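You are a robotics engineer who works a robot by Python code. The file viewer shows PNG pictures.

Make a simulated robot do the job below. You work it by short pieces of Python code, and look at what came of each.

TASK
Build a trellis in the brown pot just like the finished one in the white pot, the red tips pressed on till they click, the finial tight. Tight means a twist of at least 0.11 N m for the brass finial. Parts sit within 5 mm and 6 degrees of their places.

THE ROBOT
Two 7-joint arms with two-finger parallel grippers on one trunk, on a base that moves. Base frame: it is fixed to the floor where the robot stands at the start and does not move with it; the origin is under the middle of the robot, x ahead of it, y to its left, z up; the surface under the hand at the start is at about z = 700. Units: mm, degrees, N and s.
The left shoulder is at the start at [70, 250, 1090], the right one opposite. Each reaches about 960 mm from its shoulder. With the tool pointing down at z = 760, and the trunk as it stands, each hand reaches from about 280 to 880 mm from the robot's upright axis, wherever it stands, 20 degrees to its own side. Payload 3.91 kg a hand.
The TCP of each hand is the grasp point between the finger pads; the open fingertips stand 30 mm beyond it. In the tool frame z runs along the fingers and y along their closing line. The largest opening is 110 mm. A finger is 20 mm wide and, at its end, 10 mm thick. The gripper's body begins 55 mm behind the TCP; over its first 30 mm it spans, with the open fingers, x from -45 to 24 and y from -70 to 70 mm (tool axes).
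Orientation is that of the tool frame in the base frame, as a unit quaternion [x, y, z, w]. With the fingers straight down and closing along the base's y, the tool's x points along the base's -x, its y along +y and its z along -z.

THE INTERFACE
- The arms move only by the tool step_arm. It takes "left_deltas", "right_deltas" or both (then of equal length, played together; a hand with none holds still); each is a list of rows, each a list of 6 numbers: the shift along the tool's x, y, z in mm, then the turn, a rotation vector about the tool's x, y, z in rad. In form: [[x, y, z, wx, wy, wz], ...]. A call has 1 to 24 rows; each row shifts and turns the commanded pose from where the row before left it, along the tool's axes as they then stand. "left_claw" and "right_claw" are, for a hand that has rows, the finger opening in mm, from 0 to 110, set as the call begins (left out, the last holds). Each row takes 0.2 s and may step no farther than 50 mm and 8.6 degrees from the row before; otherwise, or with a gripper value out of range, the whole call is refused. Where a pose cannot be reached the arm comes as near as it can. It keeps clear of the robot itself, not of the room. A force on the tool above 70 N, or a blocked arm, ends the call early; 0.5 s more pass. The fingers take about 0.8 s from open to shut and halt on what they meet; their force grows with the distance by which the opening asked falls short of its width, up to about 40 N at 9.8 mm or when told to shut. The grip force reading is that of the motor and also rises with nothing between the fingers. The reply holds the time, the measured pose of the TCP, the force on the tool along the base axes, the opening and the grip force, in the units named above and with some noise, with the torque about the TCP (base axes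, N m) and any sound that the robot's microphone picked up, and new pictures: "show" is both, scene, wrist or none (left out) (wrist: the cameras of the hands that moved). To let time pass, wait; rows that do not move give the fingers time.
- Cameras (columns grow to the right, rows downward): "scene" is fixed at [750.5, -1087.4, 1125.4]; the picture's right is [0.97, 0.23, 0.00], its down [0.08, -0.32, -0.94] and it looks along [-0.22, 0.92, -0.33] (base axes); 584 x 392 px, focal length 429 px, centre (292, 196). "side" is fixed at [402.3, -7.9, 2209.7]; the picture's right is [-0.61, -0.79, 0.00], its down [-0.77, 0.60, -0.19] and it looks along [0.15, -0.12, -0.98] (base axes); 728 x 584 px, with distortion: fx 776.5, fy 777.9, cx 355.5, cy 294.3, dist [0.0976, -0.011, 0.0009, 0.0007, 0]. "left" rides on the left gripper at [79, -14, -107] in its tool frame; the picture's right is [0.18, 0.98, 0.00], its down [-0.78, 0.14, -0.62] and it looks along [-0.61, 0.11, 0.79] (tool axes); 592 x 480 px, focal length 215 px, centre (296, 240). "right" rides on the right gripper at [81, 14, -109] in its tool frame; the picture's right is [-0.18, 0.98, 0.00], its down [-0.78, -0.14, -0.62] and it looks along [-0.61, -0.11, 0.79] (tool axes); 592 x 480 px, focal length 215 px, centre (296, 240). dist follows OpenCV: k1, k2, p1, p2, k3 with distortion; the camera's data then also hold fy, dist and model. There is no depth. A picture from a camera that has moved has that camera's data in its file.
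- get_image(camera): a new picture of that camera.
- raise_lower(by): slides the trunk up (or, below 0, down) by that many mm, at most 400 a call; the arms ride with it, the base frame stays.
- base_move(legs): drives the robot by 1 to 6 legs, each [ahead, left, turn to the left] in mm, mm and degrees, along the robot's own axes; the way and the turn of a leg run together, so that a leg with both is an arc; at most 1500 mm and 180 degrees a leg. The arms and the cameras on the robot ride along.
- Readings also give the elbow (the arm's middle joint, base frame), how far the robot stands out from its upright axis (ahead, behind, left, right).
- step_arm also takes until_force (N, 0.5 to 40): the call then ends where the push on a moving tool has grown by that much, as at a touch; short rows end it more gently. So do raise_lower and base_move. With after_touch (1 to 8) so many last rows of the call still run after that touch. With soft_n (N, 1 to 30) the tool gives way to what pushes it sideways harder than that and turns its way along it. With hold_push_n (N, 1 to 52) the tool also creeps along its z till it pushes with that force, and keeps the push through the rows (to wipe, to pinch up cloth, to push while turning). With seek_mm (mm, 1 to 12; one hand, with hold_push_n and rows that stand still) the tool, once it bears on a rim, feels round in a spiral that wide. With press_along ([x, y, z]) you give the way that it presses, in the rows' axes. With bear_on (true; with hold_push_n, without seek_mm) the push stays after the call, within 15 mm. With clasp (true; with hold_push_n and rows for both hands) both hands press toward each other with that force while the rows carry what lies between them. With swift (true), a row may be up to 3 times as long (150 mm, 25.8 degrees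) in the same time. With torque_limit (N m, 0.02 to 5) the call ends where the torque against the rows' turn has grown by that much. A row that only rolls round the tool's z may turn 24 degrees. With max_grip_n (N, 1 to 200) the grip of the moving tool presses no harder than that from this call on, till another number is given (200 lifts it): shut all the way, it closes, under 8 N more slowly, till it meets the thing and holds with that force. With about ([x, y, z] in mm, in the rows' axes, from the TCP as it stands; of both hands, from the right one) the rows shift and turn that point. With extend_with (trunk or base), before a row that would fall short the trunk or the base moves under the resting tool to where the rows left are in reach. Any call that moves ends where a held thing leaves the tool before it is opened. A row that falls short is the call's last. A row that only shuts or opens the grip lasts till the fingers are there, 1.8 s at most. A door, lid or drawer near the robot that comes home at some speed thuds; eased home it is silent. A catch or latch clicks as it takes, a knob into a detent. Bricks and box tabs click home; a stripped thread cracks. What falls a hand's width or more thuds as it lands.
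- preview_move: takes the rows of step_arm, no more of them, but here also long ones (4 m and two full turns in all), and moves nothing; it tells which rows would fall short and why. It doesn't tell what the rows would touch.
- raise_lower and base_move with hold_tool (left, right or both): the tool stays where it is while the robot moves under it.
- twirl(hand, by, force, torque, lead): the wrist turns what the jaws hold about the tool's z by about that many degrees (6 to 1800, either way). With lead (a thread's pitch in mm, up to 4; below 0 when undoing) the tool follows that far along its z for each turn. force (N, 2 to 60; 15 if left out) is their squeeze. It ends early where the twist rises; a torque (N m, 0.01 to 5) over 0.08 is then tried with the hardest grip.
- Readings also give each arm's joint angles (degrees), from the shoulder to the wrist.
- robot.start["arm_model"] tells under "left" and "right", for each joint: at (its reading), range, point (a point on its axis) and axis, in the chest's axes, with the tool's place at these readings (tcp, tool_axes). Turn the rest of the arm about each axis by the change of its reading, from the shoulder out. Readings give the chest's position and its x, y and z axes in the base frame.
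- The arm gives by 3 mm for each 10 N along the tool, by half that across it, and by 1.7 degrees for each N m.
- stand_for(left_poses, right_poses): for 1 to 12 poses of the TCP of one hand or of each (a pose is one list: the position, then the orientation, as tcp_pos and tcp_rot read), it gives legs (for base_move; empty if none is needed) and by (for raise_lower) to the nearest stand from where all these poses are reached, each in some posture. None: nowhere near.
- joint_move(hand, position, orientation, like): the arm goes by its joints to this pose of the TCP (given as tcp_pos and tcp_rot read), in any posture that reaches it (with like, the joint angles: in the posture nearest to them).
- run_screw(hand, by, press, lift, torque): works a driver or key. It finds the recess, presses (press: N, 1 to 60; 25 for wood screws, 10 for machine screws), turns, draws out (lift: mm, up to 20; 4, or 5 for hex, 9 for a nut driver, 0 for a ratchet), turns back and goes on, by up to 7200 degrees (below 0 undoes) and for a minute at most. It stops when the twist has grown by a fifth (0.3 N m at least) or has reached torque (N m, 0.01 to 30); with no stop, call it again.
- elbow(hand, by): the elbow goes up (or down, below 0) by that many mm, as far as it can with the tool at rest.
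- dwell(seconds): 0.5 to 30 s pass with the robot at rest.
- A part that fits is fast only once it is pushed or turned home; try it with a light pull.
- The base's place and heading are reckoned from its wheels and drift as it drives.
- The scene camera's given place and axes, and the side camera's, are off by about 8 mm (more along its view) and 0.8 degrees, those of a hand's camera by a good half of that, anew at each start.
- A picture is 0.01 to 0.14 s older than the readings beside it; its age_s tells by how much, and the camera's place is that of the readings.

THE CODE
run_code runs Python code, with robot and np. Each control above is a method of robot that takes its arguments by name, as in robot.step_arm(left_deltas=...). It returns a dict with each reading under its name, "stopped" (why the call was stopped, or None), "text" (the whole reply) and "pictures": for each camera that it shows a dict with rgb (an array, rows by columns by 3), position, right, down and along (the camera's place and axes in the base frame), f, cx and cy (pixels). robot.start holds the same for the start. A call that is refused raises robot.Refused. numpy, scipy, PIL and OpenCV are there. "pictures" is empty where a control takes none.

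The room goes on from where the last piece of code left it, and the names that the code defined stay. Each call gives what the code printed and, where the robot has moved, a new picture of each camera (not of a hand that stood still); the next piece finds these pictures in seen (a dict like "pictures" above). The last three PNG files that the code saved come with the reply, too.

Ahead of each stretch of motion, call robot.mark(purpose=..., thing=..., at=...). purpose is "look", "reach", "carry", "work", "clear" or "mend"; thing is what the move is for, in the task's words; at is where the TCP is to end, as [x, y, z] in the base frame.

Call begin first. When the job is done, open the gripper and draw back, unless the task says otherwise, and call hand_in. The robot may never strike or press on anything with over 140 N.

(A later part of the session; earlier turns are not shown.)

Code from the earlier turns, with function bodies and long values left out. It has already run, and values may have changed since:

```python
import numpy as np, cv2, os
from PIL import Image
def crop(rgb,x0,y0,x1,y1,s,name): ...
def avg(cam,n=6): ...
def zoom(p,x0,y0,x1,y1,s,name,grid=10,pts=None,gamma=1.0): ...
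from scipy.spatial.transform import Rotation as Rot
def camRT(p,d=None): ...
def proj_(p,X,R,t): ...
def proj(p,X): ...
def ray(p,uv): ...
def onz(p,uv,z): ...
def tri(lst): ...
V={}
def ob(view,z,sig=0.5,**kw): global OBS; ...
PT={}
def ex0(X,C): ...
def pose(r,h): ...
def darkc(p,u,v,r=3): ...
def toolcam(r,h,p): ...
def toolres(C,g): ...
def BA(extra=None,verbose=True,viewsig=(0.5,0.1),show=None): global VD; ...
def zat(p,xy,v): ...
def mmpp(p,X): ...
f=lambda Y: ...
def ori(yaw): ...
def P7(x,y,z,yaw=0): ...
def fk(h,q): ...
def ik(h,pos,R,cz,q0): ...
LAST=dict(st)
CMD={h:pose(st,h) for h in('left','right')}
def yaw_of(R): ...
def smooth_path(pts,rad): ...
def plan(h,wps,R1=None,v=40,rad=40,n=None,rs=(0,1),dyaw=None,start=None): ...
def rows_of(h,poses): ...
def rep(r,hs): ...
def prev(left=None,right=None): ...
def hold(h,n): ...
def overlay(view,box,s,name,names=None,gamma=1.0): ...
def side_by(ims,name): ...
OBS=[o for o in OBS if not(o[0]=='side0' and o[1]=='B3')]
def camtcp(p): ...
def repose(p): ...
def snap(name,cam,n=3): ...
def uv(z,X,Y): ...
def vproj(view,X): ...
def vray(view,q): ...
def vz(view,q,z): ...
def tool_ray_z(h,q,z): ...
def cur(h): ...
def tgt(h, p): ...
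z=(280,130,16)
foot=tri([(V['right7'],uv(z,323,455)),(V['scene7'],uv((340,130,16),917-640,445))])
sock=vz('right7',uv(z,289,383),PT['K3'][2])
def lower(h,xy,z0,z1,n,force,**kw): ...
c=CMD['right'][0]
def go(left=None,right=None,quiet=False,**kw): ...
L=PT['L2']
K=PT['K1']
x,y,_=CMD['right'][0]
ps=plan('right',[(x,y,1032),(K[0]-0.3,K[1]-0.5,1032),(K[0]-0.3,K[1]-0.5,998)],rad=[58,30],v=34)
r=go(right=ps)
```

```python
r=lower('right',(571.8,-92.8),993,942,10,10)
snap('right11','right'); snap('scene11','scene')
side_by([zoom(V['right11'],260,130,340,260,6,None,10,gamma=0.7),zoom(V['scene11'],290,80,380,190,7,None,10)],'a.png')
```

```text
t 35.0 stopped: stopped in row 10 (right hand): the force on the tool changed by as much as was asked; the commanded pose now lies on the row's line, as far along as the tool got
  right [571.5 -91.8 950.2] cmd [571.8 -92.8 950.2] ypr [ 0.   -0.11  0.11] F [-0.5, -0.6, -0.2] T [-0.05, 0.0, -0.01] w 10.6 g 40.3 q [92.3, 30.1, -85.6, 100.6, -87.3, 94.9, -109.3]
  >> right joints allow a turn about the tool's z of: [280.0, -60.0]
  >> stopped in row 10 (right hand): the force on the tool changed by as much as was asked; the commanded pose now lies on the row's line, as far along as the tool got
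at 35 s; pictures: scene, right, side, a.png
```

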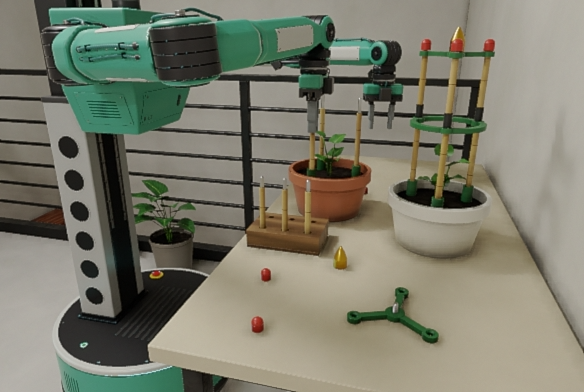

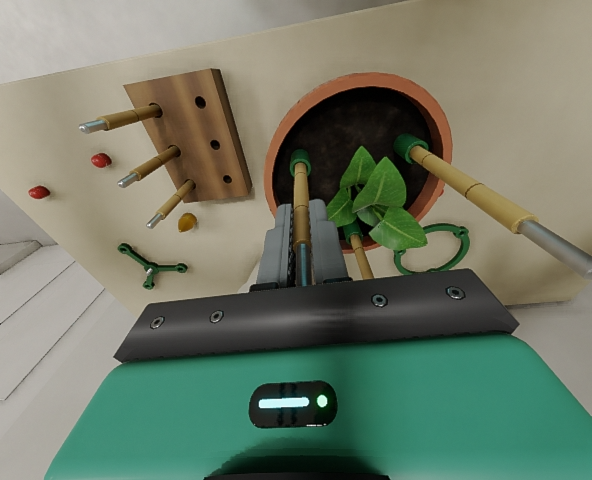

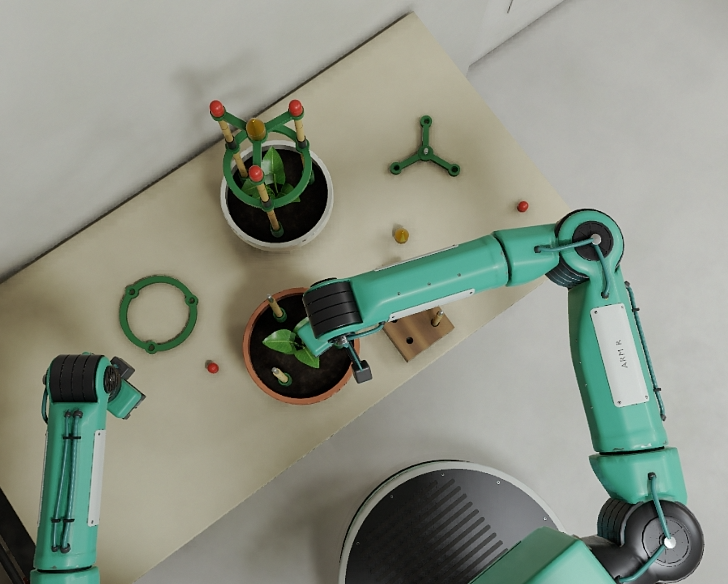

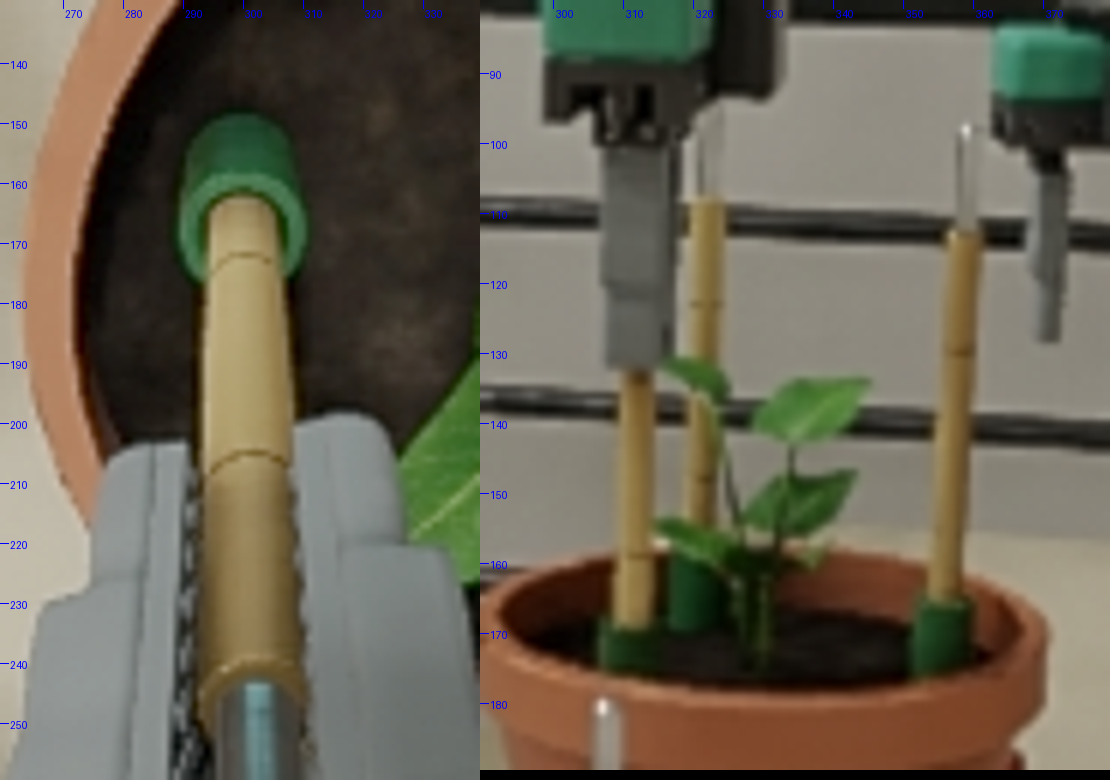

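```python
print('fingertip check',zat(V['scene3'],(500,-221),110+495/7-.5),863.5-29.5, zat(V['scene11'],(571.5,-106),80+367/7-.5),950.2-29.5, zat(V['scene8'],(675,-51),80+356/7-.5),948.3-29.5)
def tri_fit(P):
    P=np.array(P); c=P.mean(0); a=np.arctan2(P[:,1]-c[1],P[:,0]-c[0]); return c,np.degrees(np.angle(np.exp(3j*a).mean())/3),np.hypot(*(P-c)[:,:2].T).mean()
cR,aR,rR=tri_fit([PT[n] for n in('R1','R2','R3')]); cK,aK,rK=tri_fit([PT[n] for n in('K1','K2','K3')]); print(cR,aR,rR,cK,aK,rK)
def dirv(a): return np.array([np.cos(np.radians(a)),np.sin(np.radians(a)),0])
gR=cR+68*dirv(aR+180); print(gR)
robot.mark(purpose='clear',thing='third long cane',at=[572,-92,1035])
r=go(right=hold('right',1),right_claw=40)
robot.mark(purpose='reach',thing='ring',at=[float(gR[0]),float(gR[1]),730])
x,y,_=CMD['right'][0]; S=PT['S1']
pr=plan('right',[(x,y,1068),(S[0],S[1],1000),(S[0],S[1],905)],rad=[35,60],v=40)
pl=plan('left',[(gR[0],gR[1],830),(gR[0],gR[1],760)],ori(aR-90),rad=50,n=len(pr))
t=prev(pl,pr)
if 'every row' in t:
    r=go(pl,pr); snap('left12','left'); snap('right12','right'); snap('scene12','scene'); snap('side12','side')
    overlay('left12',(220,100,520,300),5,'a.png',['R1','R2','R3','T3'],gamma=0.8)
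    zoom(V['side12'],240,280,365,410,8,'b.png'); zoom(V['scene12'],295,80,375,180,10,'c.png')
```

```text
fingertip check 832.5561366770272 834.0 920.9160131823143 920.7 918.886920310178 918.8
[842.91 145.58 708.35] 13.920385229866843 68.5392639021105 [607.44 -34.88 829.6 ] -1.9761473992141843 67.95177899647399
[776.91 129.22 708.35]
t 35.5 stopped: None
  right [571.6 -91.7 950.3] cmd [571.8 -92.8 950.2] ypr [-0.11  0.   -0.11] F [0.0, 0.0, 0.6] T [0.02, -0.02, -0.01] w 39.8 g 0.0 q [92.3, 30.1, -85.6, 100.6, -87.2, 95.0, -109.3]
  >> right joints allow a turn about the tool's z of: [280.0, -60.0]
preview: every row is in reach
t 39.3 stopped: None
  left [776.8 128.2 762.5] cmd [776.91 129.22 760.  ] ypr [-75.71   0.18   0.14] F [0.1, -1.5, -0.1] T [0.0, 0.02, 0.01] w 45.4 g 0.1 q [78.7, 12.1, -89.8, 45.1, 83.6, -80.5, -42.2]
  right [ 494.9 -264.3  907.1] cmd [ 497.09 -265.6   905.  ] ypr [-0.11  0.   -0.  ] F [-0.1, 0.5, 0.7] T [-0.01, 0.01, -0.01] w 39.8 g 0.0 q [89.1, 58.3, -88.4, 120.0, -90.2, 90.8, -118.3]
  >> left joints allow a turn about the tool's z of: [130.0, -210.0]
  >> right joints allow a turn about the tool's z of: [290.0, -50.0]
at 39 s; pictures: scene, right, left, side, a.png, b.png, c.png
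```

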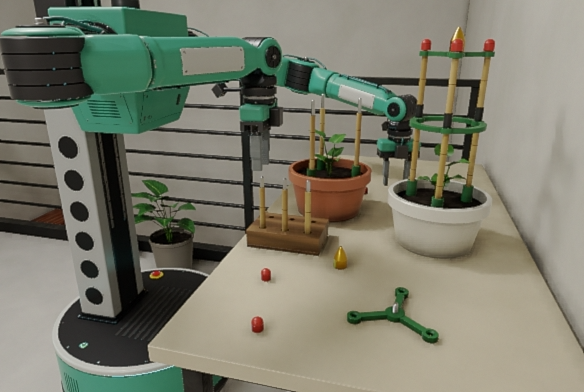

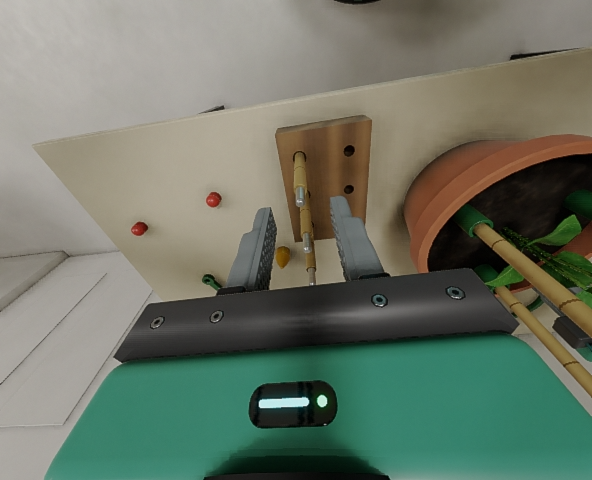

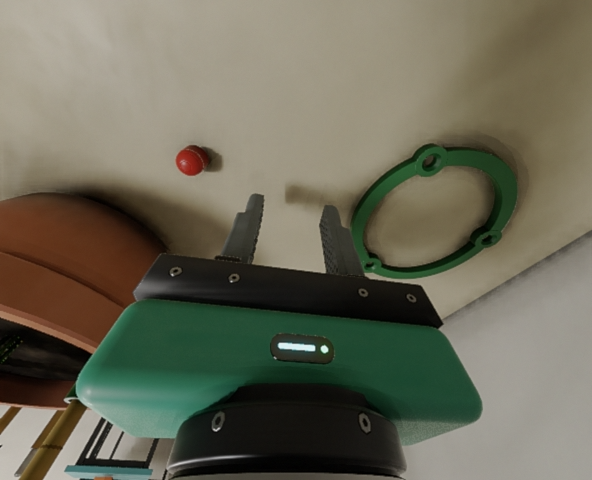

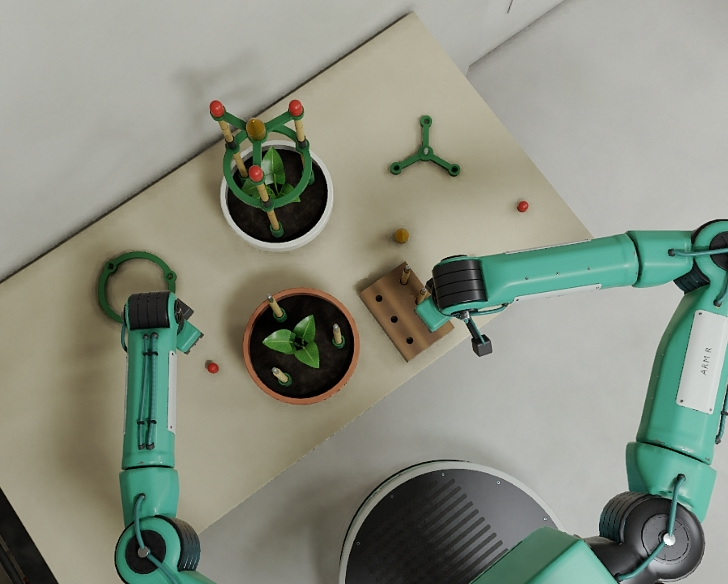

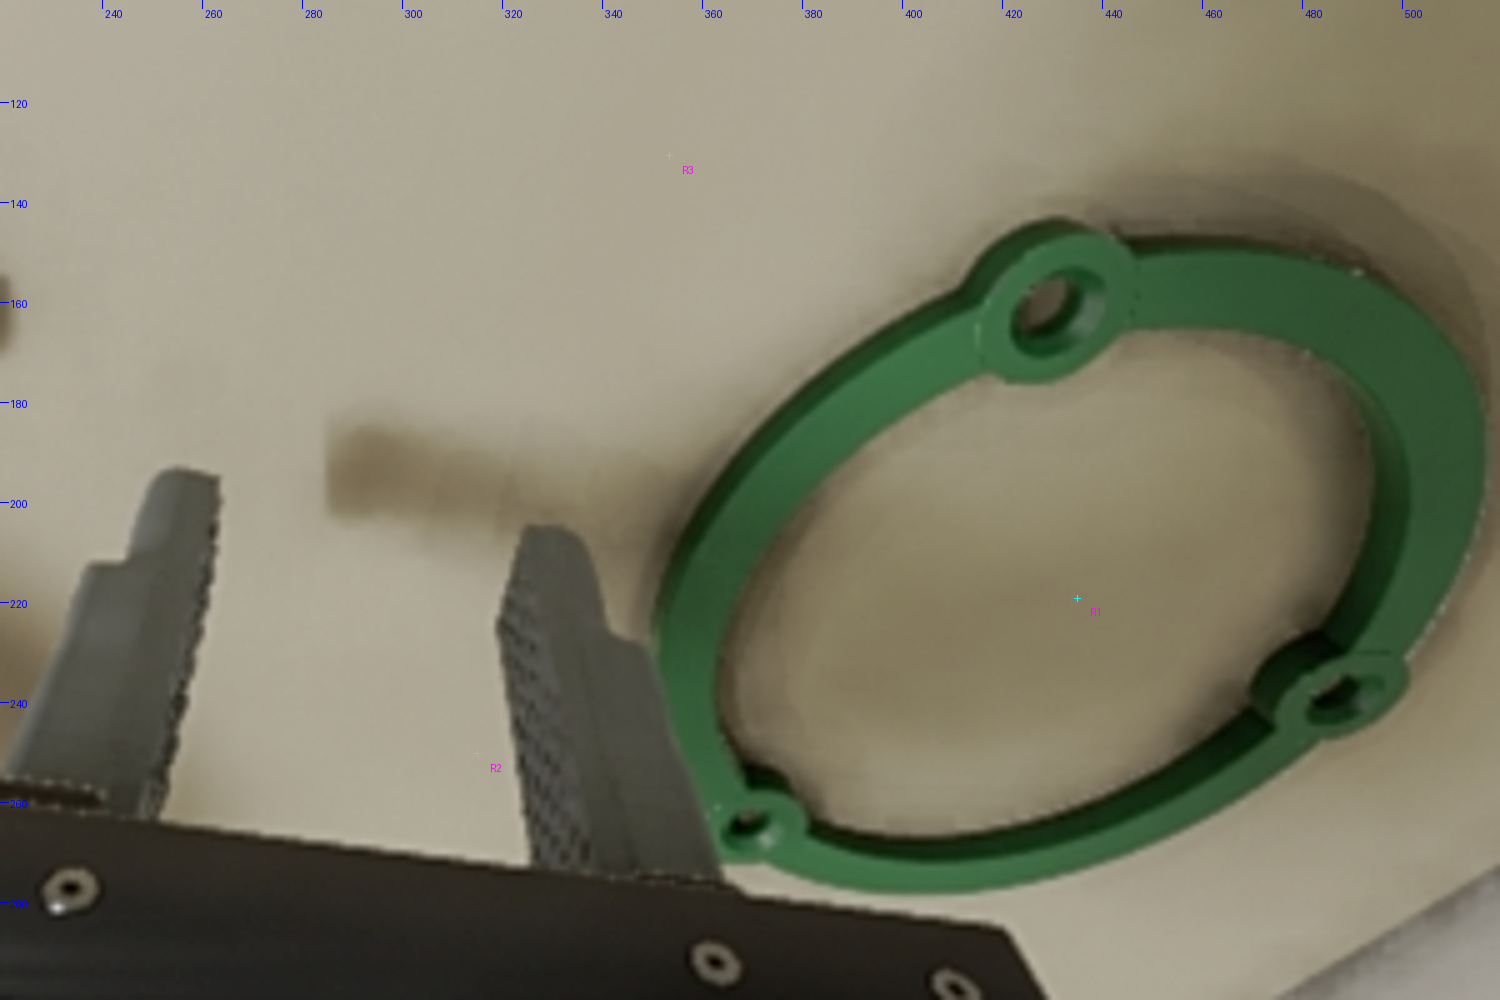

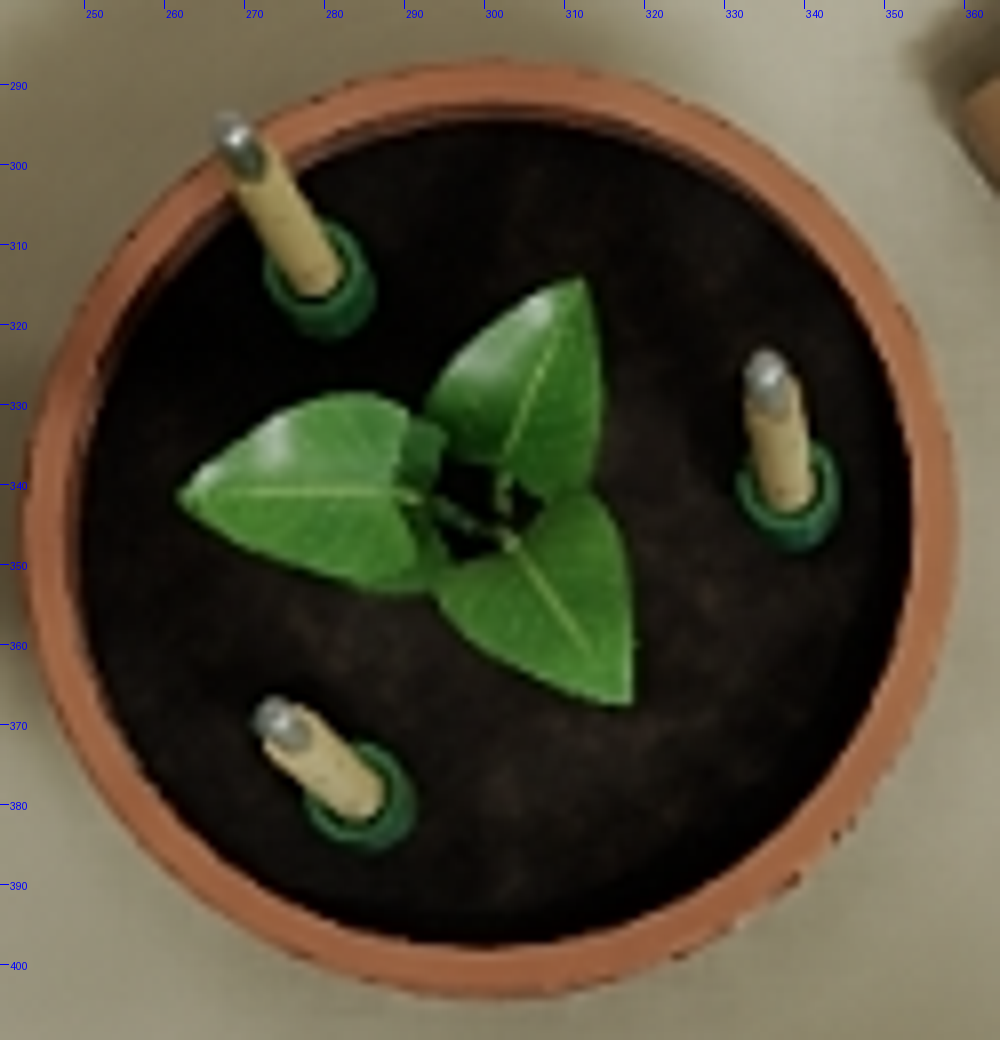

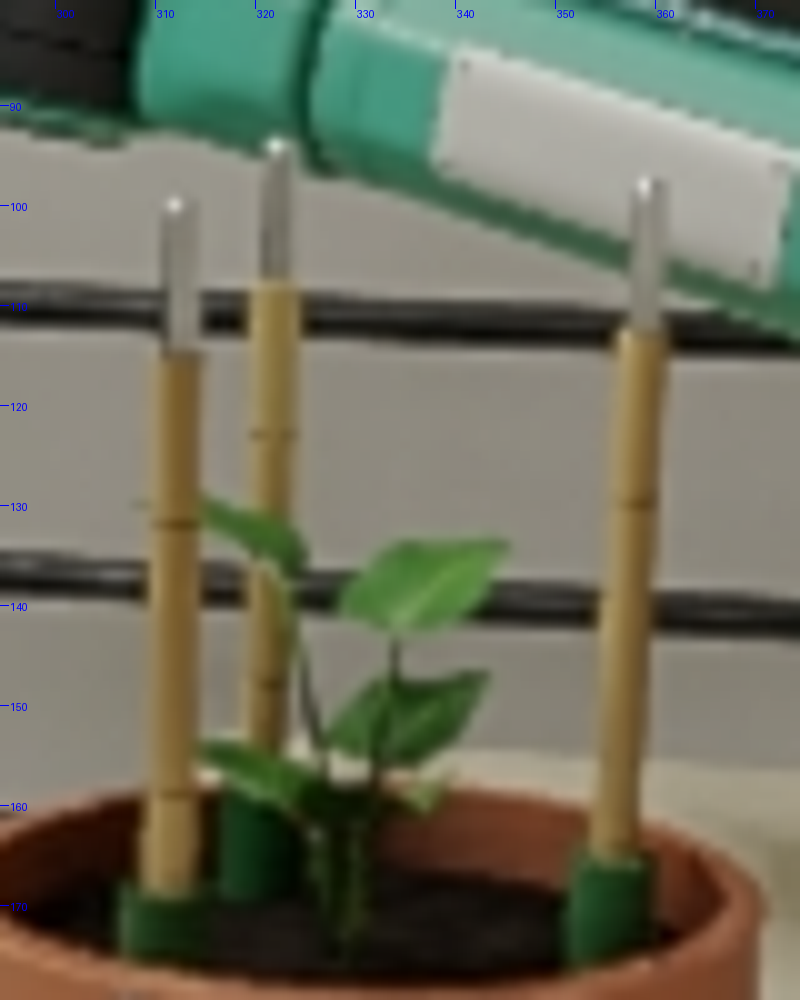

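```python
z=(220,100,5)
Rn=[vz('left12',uv(z,*q),708.3) for q in[(1058,304),(752,826),(1341,695)]]
print(np.array(Rn)); cR2,aR2,rR2=tri_fit(Rn); print(cR2,aR2,rR2,cR2-cR)
d=np.abs(V['side12']['rgb'].astype(int)-V['side0']['rgb'].astype(int)).max(2)
Image.fromarray(np.clip(d*3,0,255).astype(np.uint8)).save('a.png')
side_by([zoom(V['side12'],85,235,230,385,6,None),overlay('left12',(160,125,240,195),8,None,['T3'])],'b.png')
g=cR2+68*dirv(aR2+180); print(g)
t=prev(left=plan('left',[(g[0],g[1],760),(g[0],g[1],730)],ori(aR2-90),rad=20))
print(robot.stand_for(left_poses=[P7(g[0],g[1],730,aR2-90)])['text'])
print('table edge',[onz(V['side12'],q,699) for q in[(205,530),(400,385),(596,243)]])
```

```text
[[863.42 202.08 708.3 ]
 [890.56  86.01 708.3 ]
 [976.8  166.77 708.3 ]]
[910.26 151.62 708.3 ] 12.99342559297213 68.5320749472963 [67.35  6.04 -0.05]
[844.   136.33 708.3 ]
preview: left hand would fall short: row 3 (row 3: joint 4 at its end (1 is at the shoulder); short by 29.0 mm and 0.0 degrees; no clear posture reaches the last pose from here; it does with the base 100.0 mm ahead and 0.0 to the left; with extend_with the robot looks for a place from which the rows are in reach)
legs: [[225.0, 0.0, 0.0]]
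by: 0.0
table edge [array([456.6 , 308.36, 699.  ]), array([ 444.17, -142.45,  699.  ]), array([ 428.89, -624.67,  699.  ])]
at 39 s; pictures: scene, side, a.png, b.png
```

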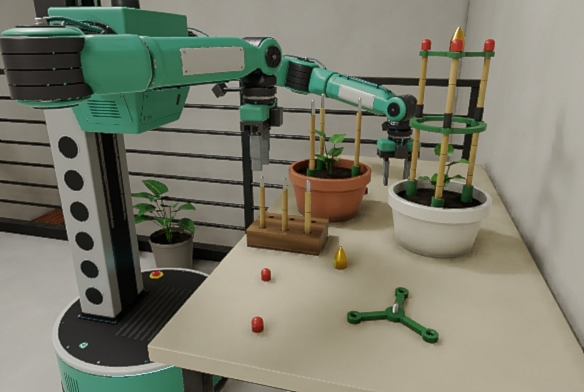

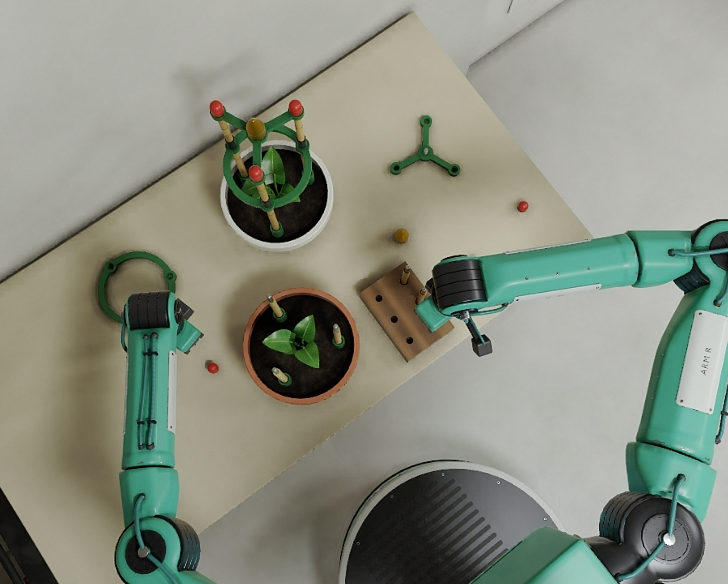

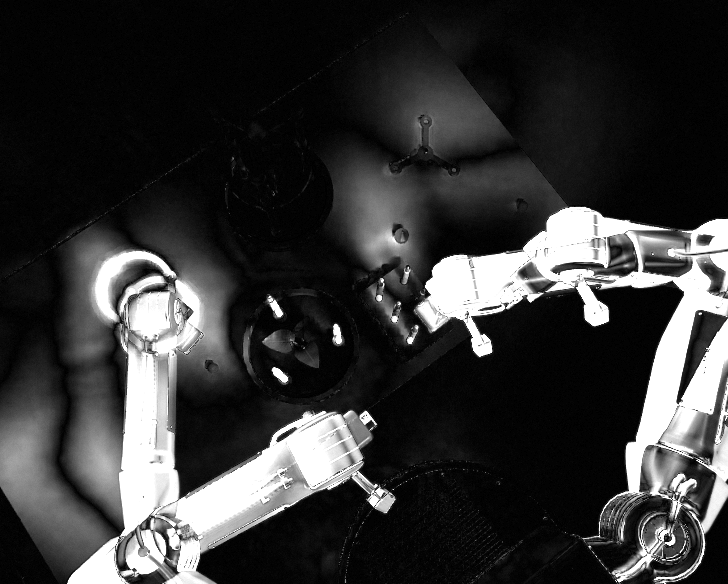

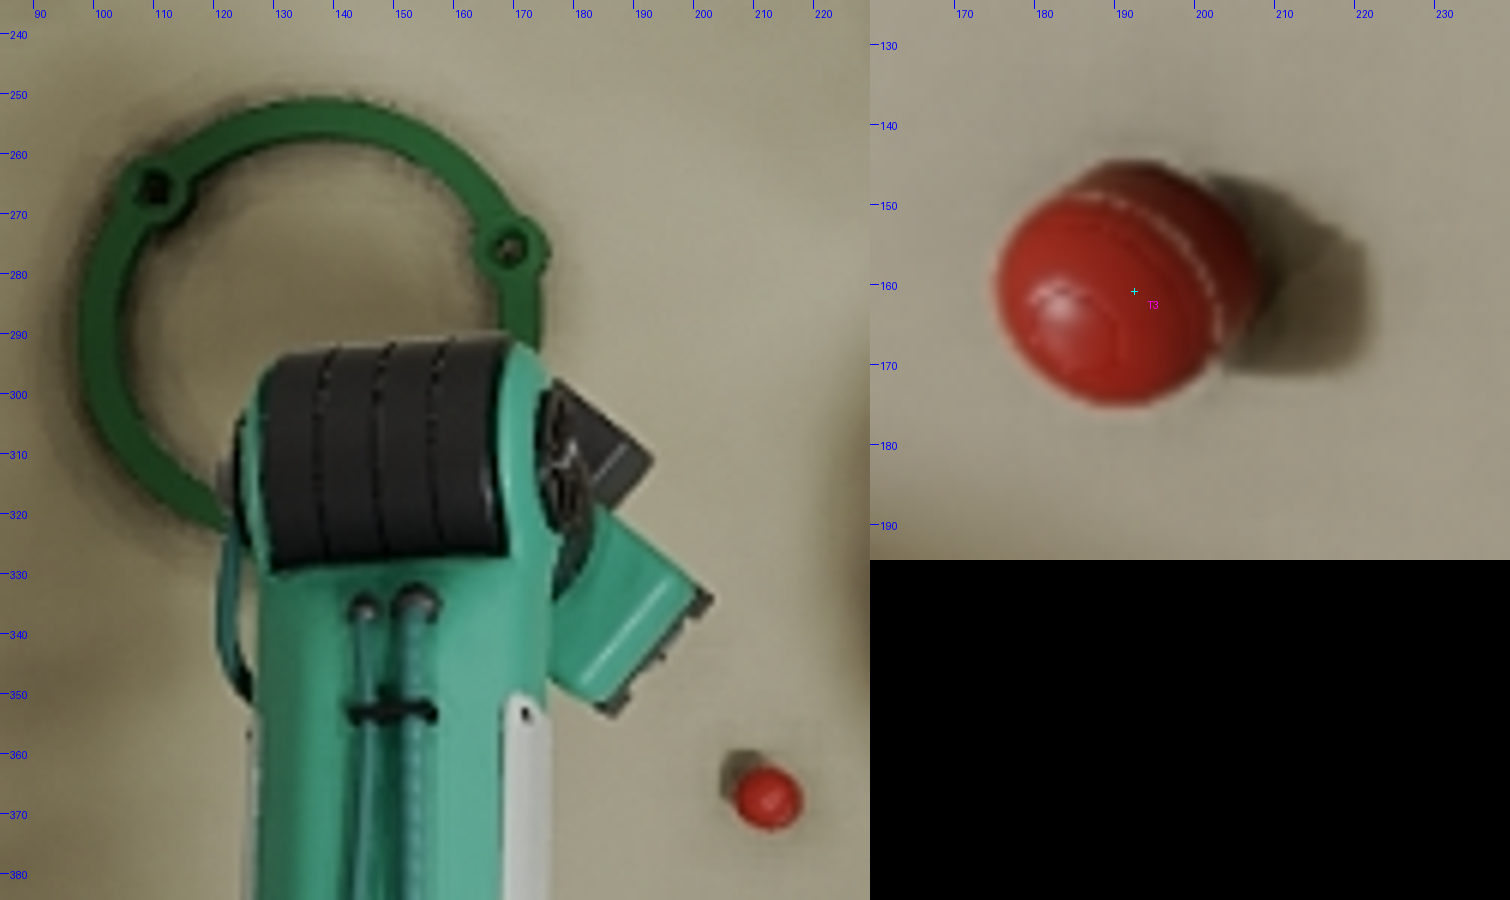

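```python
ob('left12',(220,100,5),N3=(1058,304),N2=(752,826),N1=(1341,695))
ob('left12',(160,125,8),T3=(1126-870,283))
ob('side12',(85,235,6),N1=(154,187),N2=(508,247))
ob('side12',(240,280,8),C3=(232,133),C1=(766,370),C2=(274,718))
ob('scene12',(295,80,10),C1=(178,208),C2=(278,148),C3=(647,188))
def ex0(X,C):
    r=[]
    for g in (['L1','L2','L3'],['S1','S2','S3'],['T1','T2','T3'],['PA','PB','PC','R1','R2','R3','N1','N2','N3'],['K1','K2','K3'],['M1','M2','M3'],['B1','B2','B3','B4'],['C1','C2','C3']):
        g=[n for n in g if n in X]
        if g:
            m=np.mean([X[n][2] for n in g]); r+=[(X[n][2]-m)/0.5 for n in g]
    return r
ob('right7',(280,130,16),K3=(289,383)); ob('right10',(280,130,16),K1=(311,436))
ob('right7',(0,0,1),sig=1,T3=(397.5,124.5))
OBS=[o for o in OBS if o[0]!='right7' or o[1]!='T3']
BA(ex0,viewsig=(0.4,0.08),show=['K1','K2','K3','C1','C2','C3','N1','N2','N3','T3','S1','S2','S3'])
print(tri_fit([PT[n] for n in('C1','C2','C3')]),tri_fit([PT[n] for n in('K1','K2','K3')]))
robot.mark(purpose='mend',thing='ring, which has shifted out of reach',at=[844,136,730])
r=robot.base_move(legs=[[70,0,0]],hold_tool='right'); LAST.update(r); rep(r,['left','right']); print(r['robot x, y, heading'],r['chest position'])
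snap('left13','left'); snap('right13','right'); snap('side13','side')
overlay('left13',(60,80,480,300),4,'a.png',['N1','N2','N3','T3'],gamma=0.8)
overlay('right13',(110,100,520,300),4,'b.png',['S1','S2','S3','T1','T2','B2','B3','B4','F'])
```

```text
scene [ 3.09  3.38  0.7  -0.46  0.11 -0.06] [2.78 3.06 2.15 0.18 0.17 0.15]
side [-0.96 -1.38 -0.85 -0.12 -0.24 -0.27] [3.16 2.94 3.08 0.12 0.12 0.09]
left [  2.39  -0.79 -13.77  -0.98  -0.21   0.19] [0.32 0.91 1.77 0.13 0.1  0.09]
right [-2.78 -2.59  6.19 -0.13 -0.25 -0.35] [0.25 0.89 1.67 0.11 0.08 0.07]
{'a': 9.6, 'tz': 29.5, 'sx': 23.5, 'sz': -63.5, 'sy1': 25.5, 'sy2': 46.4, 'w': 55.7} toolres 1.253734934327042
  left0 [-0.46 -0.03 -0.45 -0.03 -0.09 -0.02]
  left1 [ 0.07 -0.    0.01  0.    0.02  0.  ]
  left12 [ 0.06  0.06  0.12 -0.01  0.01  0.  ]
  right0 [ 0.23  0.35 -0.12 -0.1   0.05  0.08]
  right1 [ 0.33 -0.03 -0.07  0.    0.02 -0.03]
  right10 [-0.08 -0.07 -0.03  0.01 -0.02 -0.01]
  right2 [-0.07 -0.19 -0.04  0.04 -0.01 -0.01]
  right3 [ 0.12 -0.31  0.1   0.04  0.02  0.01]
  right4 [ 0.12  0.13  0.32 -0.    0.02 -0.03]
  right7 [-0.12 -0.09 -0.04  0.02 -0.02 -0.01]
C1 [571.9  -92.55 992.63] [1.06 0.96 2.12]
C2 [576.02  25.34 992.72] [1.09 0.98 2.14]
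C3 [674.96 -36.94 992.77] [1.06 1.   2.13]
K1 [571.74 -92.34 829.52] [0.79 0.46 1.87]
K2 [575.4   25.42 829.51] [0.79 0.46 1.88]
K3 [675.62 -36.86 829.29] [0.85 0.58 1.9 ]
N1 [976.86 166.67 708.25] [1.25 0.95 1.84]
N2 [890.41  86.32 708.37] [0.95 0.94 1.85]
S1 [ 497.2  -265.55  853.2 ] [0.77 0.53 1.75]
S2 [ 547.07 -267.42  853.63] [0.8  0.52 1.75]
S3 [ 596.95 -268.75  853.32] [0.83 0.62 1.77]
T3 [691.04 124.48 709.25] [0.71 0.68 1.73]
rms 0.2176379974014932
(array([607.63, -34.72, 992.71]), np.float64(-1.9454148966153895), np.float64(67.7377425577632)) (array([607.59, -34.59, 829.44]), np.float64(-1.8458866769649003), np.float64(68.04530511584989))
t 41.5 stopped: None
  left [846.2 127.  763.3] cmd [776.91 129.22 760.  ] ypr [-75.78   0.18   0.14] F [0.9, -0.1, 0.6] T [0.0, 0.0, -0.01] w 45.4 g 0.1 q [78.8, 12.2, -89.8, 45.4, 83.6, -80.7, -42.1]
  right [ 495.4 -265.1  904.9] cmd [ 497.09 -265.6   905.  ] ypr [-0.11  0.   -0.  ] F [-0.1, 0.1, 0.0] T [-0.01, 0.0, -0.01] w 39.8 g 0.1 q [89.6, 63.7, -88.8, 131.9, -89.8, 90.6, -111.8]
[72.3, -5.5, -0.3] [74.6, -1.0, 1093.5]
Traceback (most recent call last):
  File "code29", line 22, in <module>
    overlay('left13',(60,80,480,300),4,'a.png',['N1','N2','N3','T3'],gamma=0.8)
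    ~~~~~~~^^^^^^^^^^^^^^^^^^^^^^^^^^^^^^^^^^^^^^^^^^^^^^^^^^^^^^^^^^^^^^^^^^^^
  File "code12", line 10, in overlay
    names=[n for n in names if ((PT[n]-t)@R)[2]>10]
                                 ~~^^^
KeyError: 'N3'
at 41 s; pictures: scene, left, side
```

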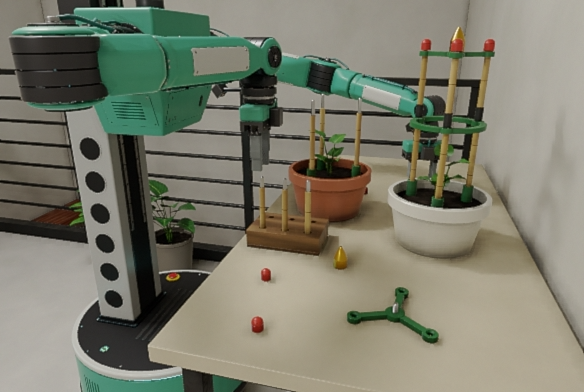

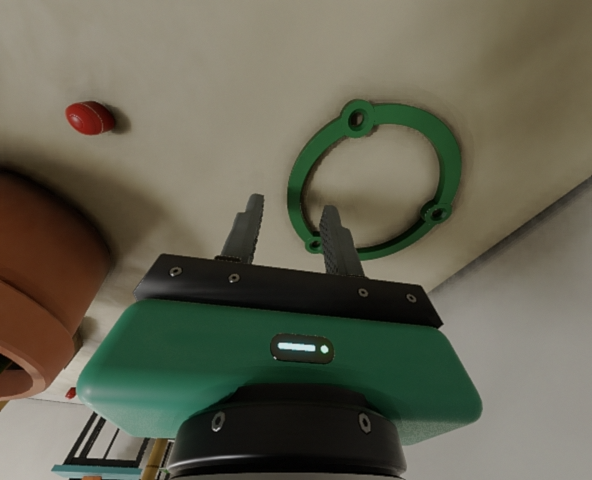

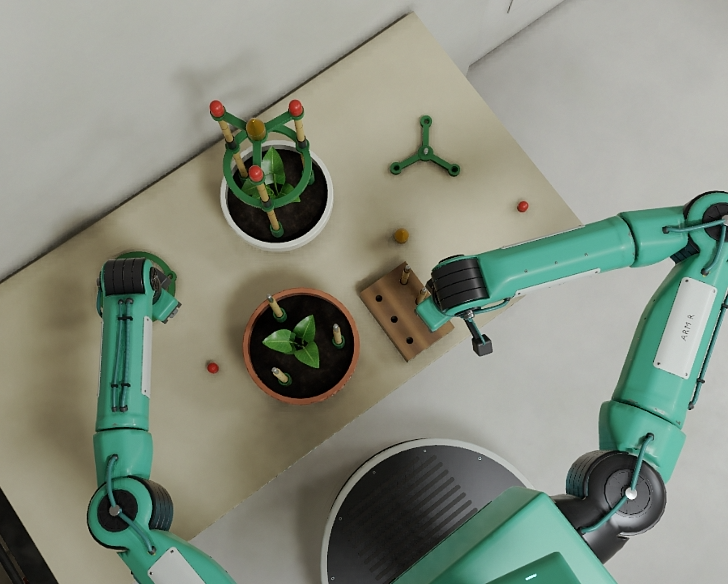

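```python
PT['N3']=vz('left12',uv((220,100,5),1058,304),708.3)
overlay('left13',(60,80,480,300),4,'a.png',['N1','N2','N3','T3'],gamma=0.8)
overlay('right13',(110,100,520,300),4,'b.png',['S1','S2','S3','T1','T2','B2','B3','B4','F'])
overlay('right12',(110,100,520,300),4,'c.png',['S1','S2','S3','T1','T2','B2','B3','B4','F'])
print(r['chest axes'],r['trunk travel left (down, up)'])
```

```text
[[1.0, -0.0014, -0.0039], [0.0014, 1.0, 0.001], [0.0039, -0.001, 1.0]] [-529.0, 411.0]
at 41 s; pictures: a.png, b.png, c.png
```

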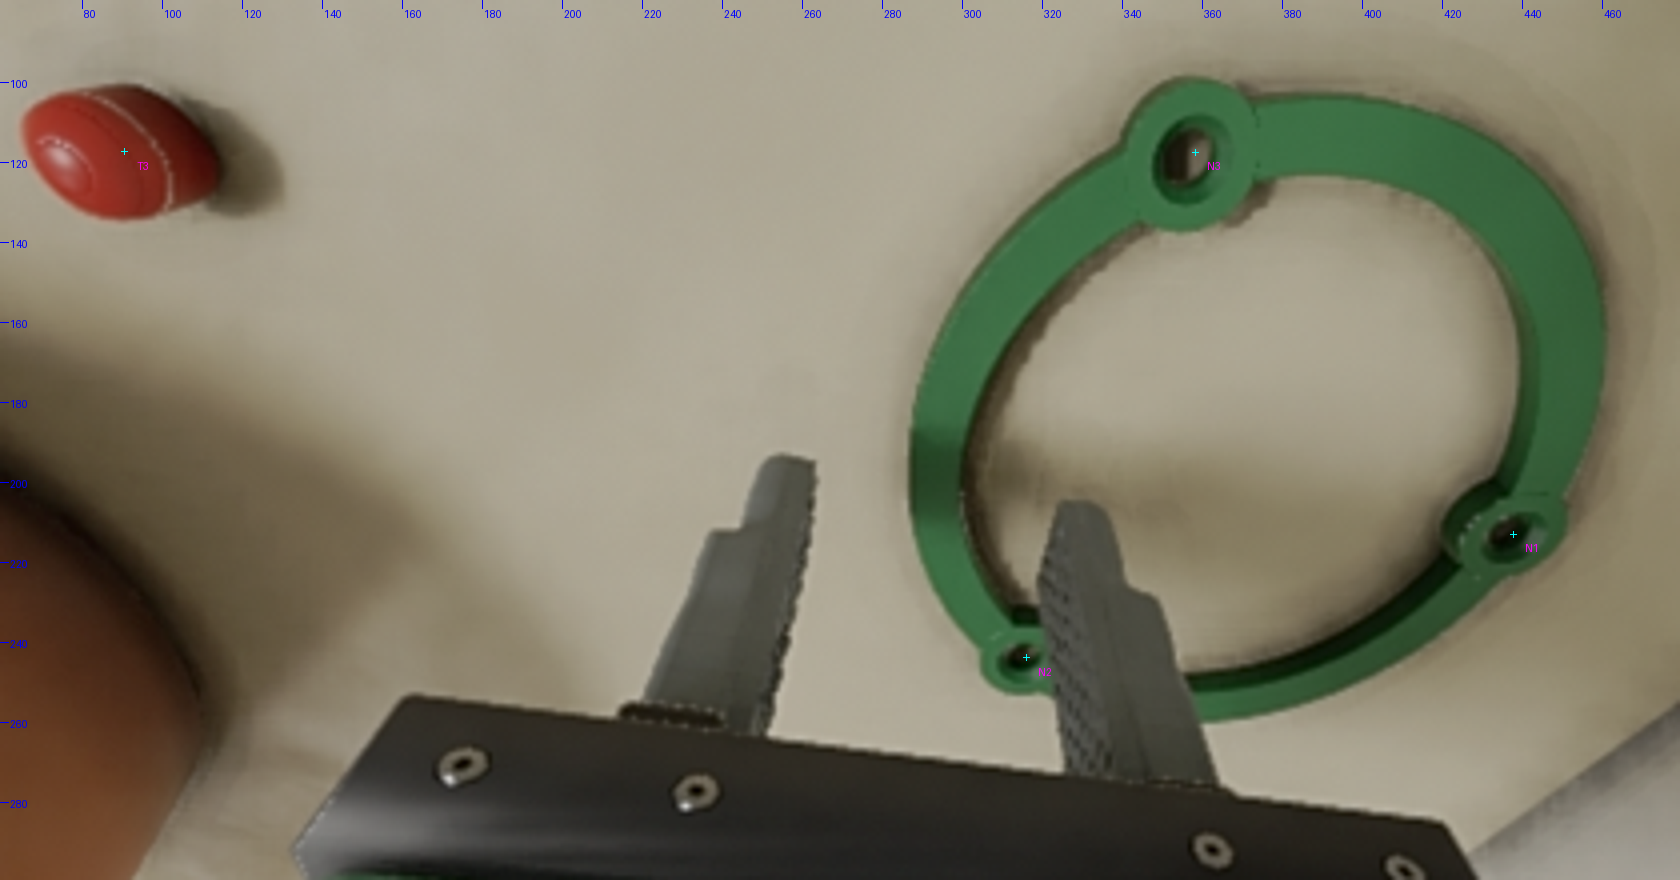

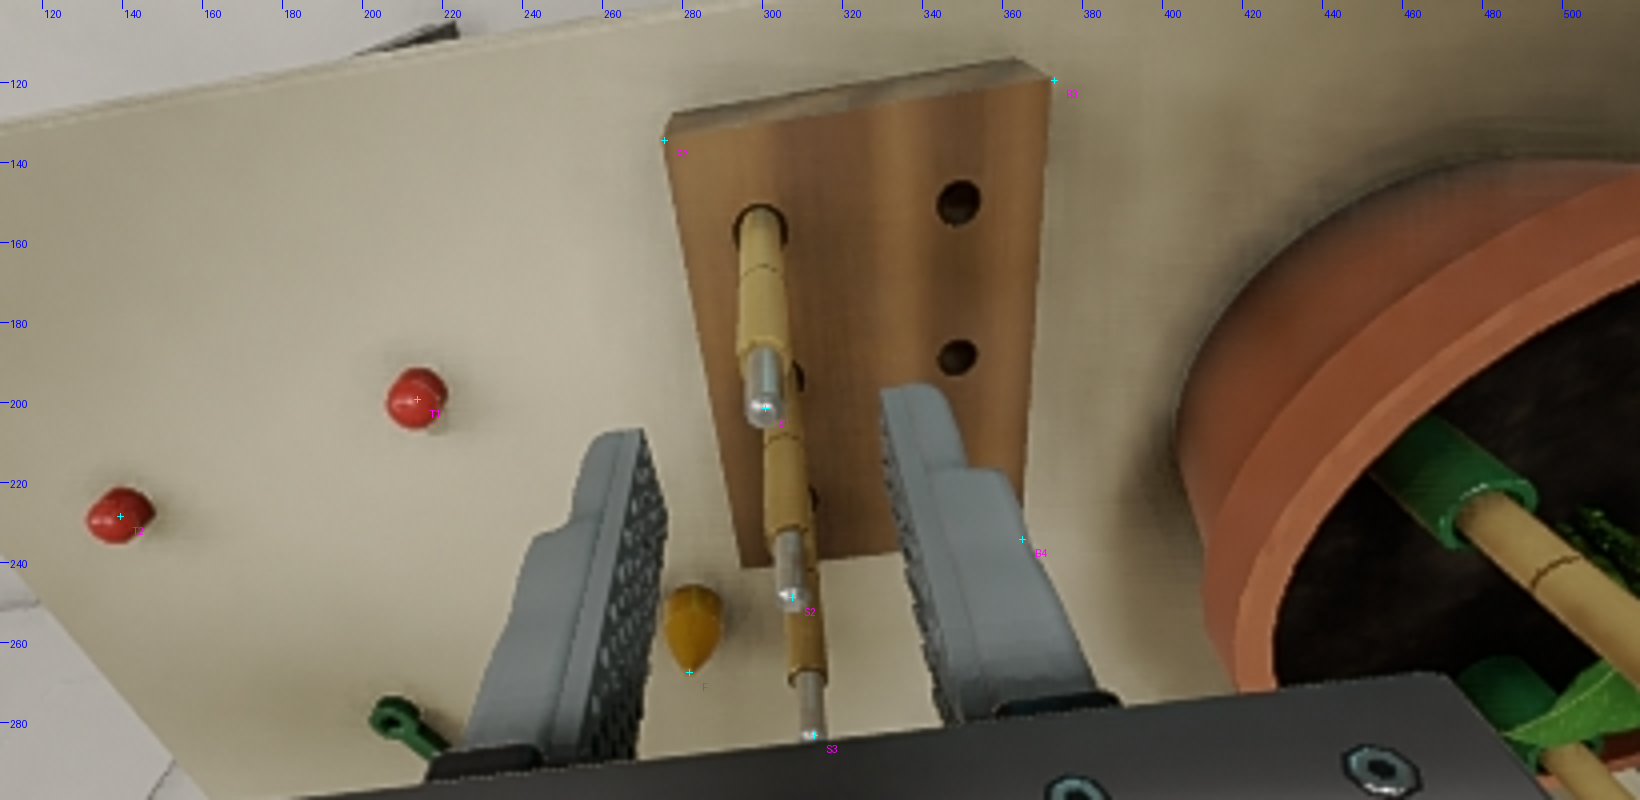

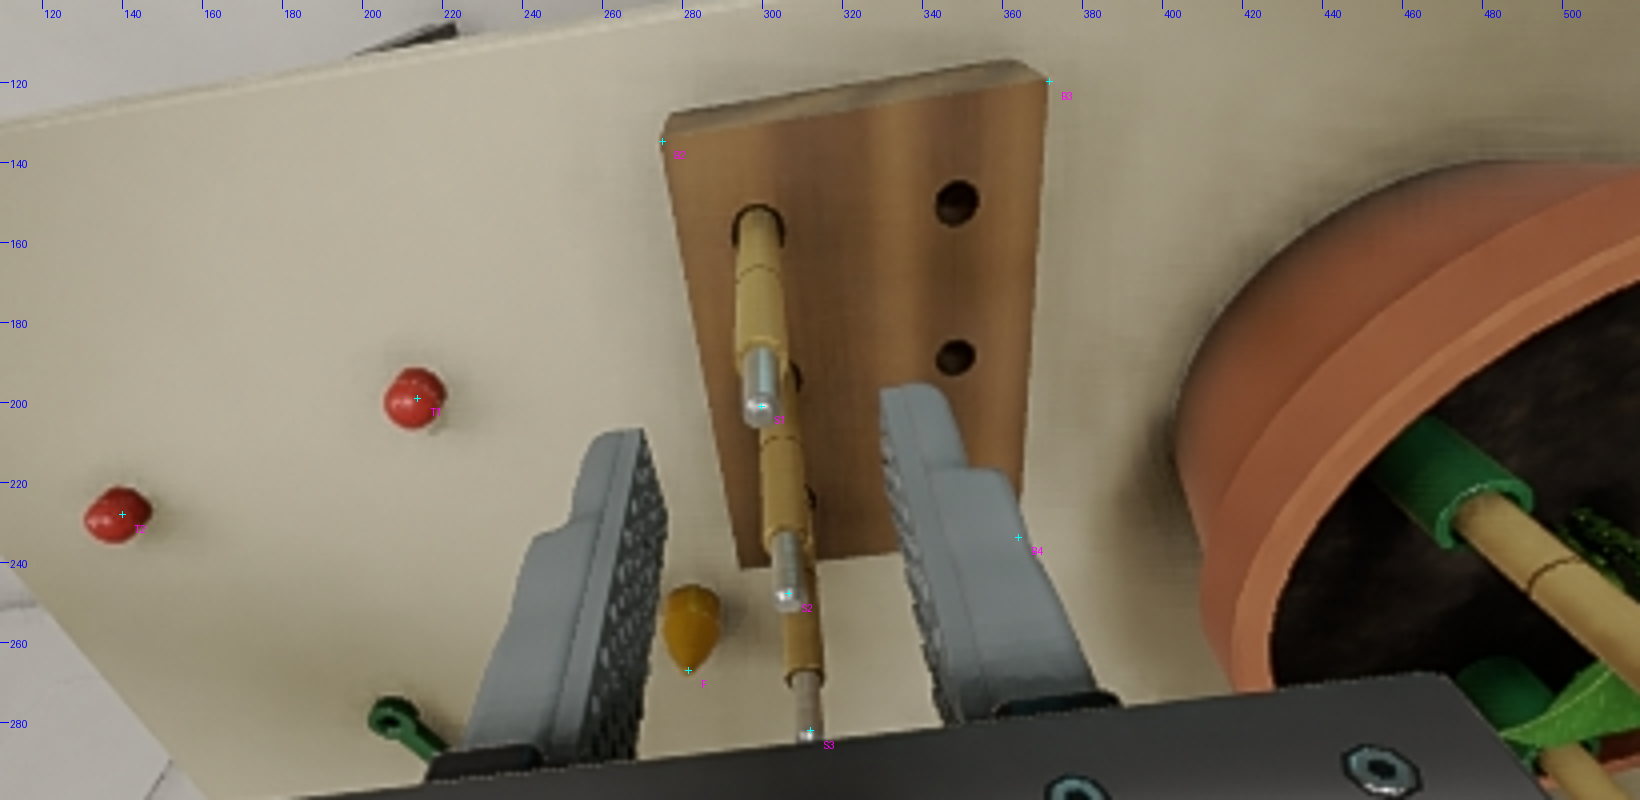

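```python
ob('left13',(60,80,4),N3=(1191,160),N1=(1513,537),N2=(1024,660),T3=(121,153))
BA(ex0,viewsig=(0.7,0.08),show=['N1','N2','N3','T3'])
z=(60,80,4); Rn=[onz(V['left13'],uv(z,*q),708.3) for q in[(1191,160),(1513,537),(1024,660)]]
cR2,aR2,rR2=tri_fit(Rn); print(cR2,aR2,rR2,tri_fit([PT[n] for n in('N1','N2','N3')]))
g=cR2+68*dirv(aR2+180); print(g)
CMD['left']=cur('left'); CMD['right']=(np.array([496.2,-265.4,905.]),ori(0))
robot.mark(purpose='reach',thing='ring',at=[float(g[0]),float(g[1]),730])
R1=ori(aR2-90)
ps=[(np.array([g[0],g[1]-2,757.]),R1)]+[(np.array([g[0],g[1],zz]),R1) for zz in np.linspace(751,730,5)]
r=go(left=ps,until_force=4)
snap('left14','left'); overlay('left14',(160,80,520,300),4,'a.png',['N1','N2','N3'],gamma=0.8)
```

```text
scene [ 3.08  3.81  1.35 -0.45  0.12 -0.02] [2.82 3.11 2.25 0.18 0.17 0.16]
side [-1.31 -1.78  0.49 -0.13 -0.23 -0.24] [3.21 3.   3.12 0.12 0.13 0.09]
left [  2.43  -0.78 -12.94  -0.96  -0.2    0.21] [0.31 0.92 1.72 0.14 0.1  0.09]
right [-2.78 -2.54  6.8  -0.1  -0.27 -0.34] [0.26 0.89 1.63 0.12 0.08 0.08]
{'a': 9.5, 'tz': 29.4, 'sx': 23.7, 'sz': -63.4, 'sy1': 25.2, 'sy2': 45.9, 'w': 55.5} toolres 1.1261965898610526
  left0 [-0.98  0.01 -0.93 -0.04 -0.06 -0.02]
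  left1 [ 0.16  0.04  0.06 -0.    0.01  0.  ]
  left12 [-0.07  0.31  0.27 -0.01 -0.    0.01]
  left13 [ 0.23 -0.34  0.07  0.01  0.01 -0.01]
  right0 [ 0.58  0.7  -0.27 -0.07  0.04  0.06]
  right1 [ 0.56 -0.03 -0.15  0.    0.   -0.03]
  right10 [-0.16 -0.14 -0.05  0.01 -0.01 -0.  ]
  right2 [-0.05 -0.38 -0.1   0.02 -0.   -0.01]
  right3 [ 0.24 -0.55  0.19  0.02  0.01  0.  ]
  right4 [ 0.16  0.24  0.52  0.01  0.01 -0.03]
  right7 [-0.32 -0.23 -0.09  0.02 -0.02 -0.01]
N1 [977.11 166.04 707.79] [1.16 0.9  1.86]
N2 [890.42  85.74 707.97] [0.83 0.9  1.86]
N3 [863.72 200.9  707.86] [0.77 0.84 1.87]
T3 [691.34 124.19 709.05] [0.75 0.69 1.73]
rms 0.20792647489566735
[910.26 150.51 708.3 ] 13.010209748841358 68.27872884424495 (array([910.42, 150.9 , 707.88]), np.float64(12.922041100355282), np.float64(68.32284328805868))
[844.  135.2 708.3]
t 43.3 stopped: None
  left [843.2 134.  731.1] cmd [844.  135.2 730. ] ypr [-76.93   0.25   0.05] F [-0.5, 0.5, 0.7] T [0.02, -0.01, 0.01] w 45.4 g 0.0 q [76.3, 12.0, -89.8, 43.7, 82.5, -78.5, -44.4]
  >> left joints allow a turn about the tool's z of: [120.0, -220.0]
at 43 s; pictures: scene, left, side, a.png
```

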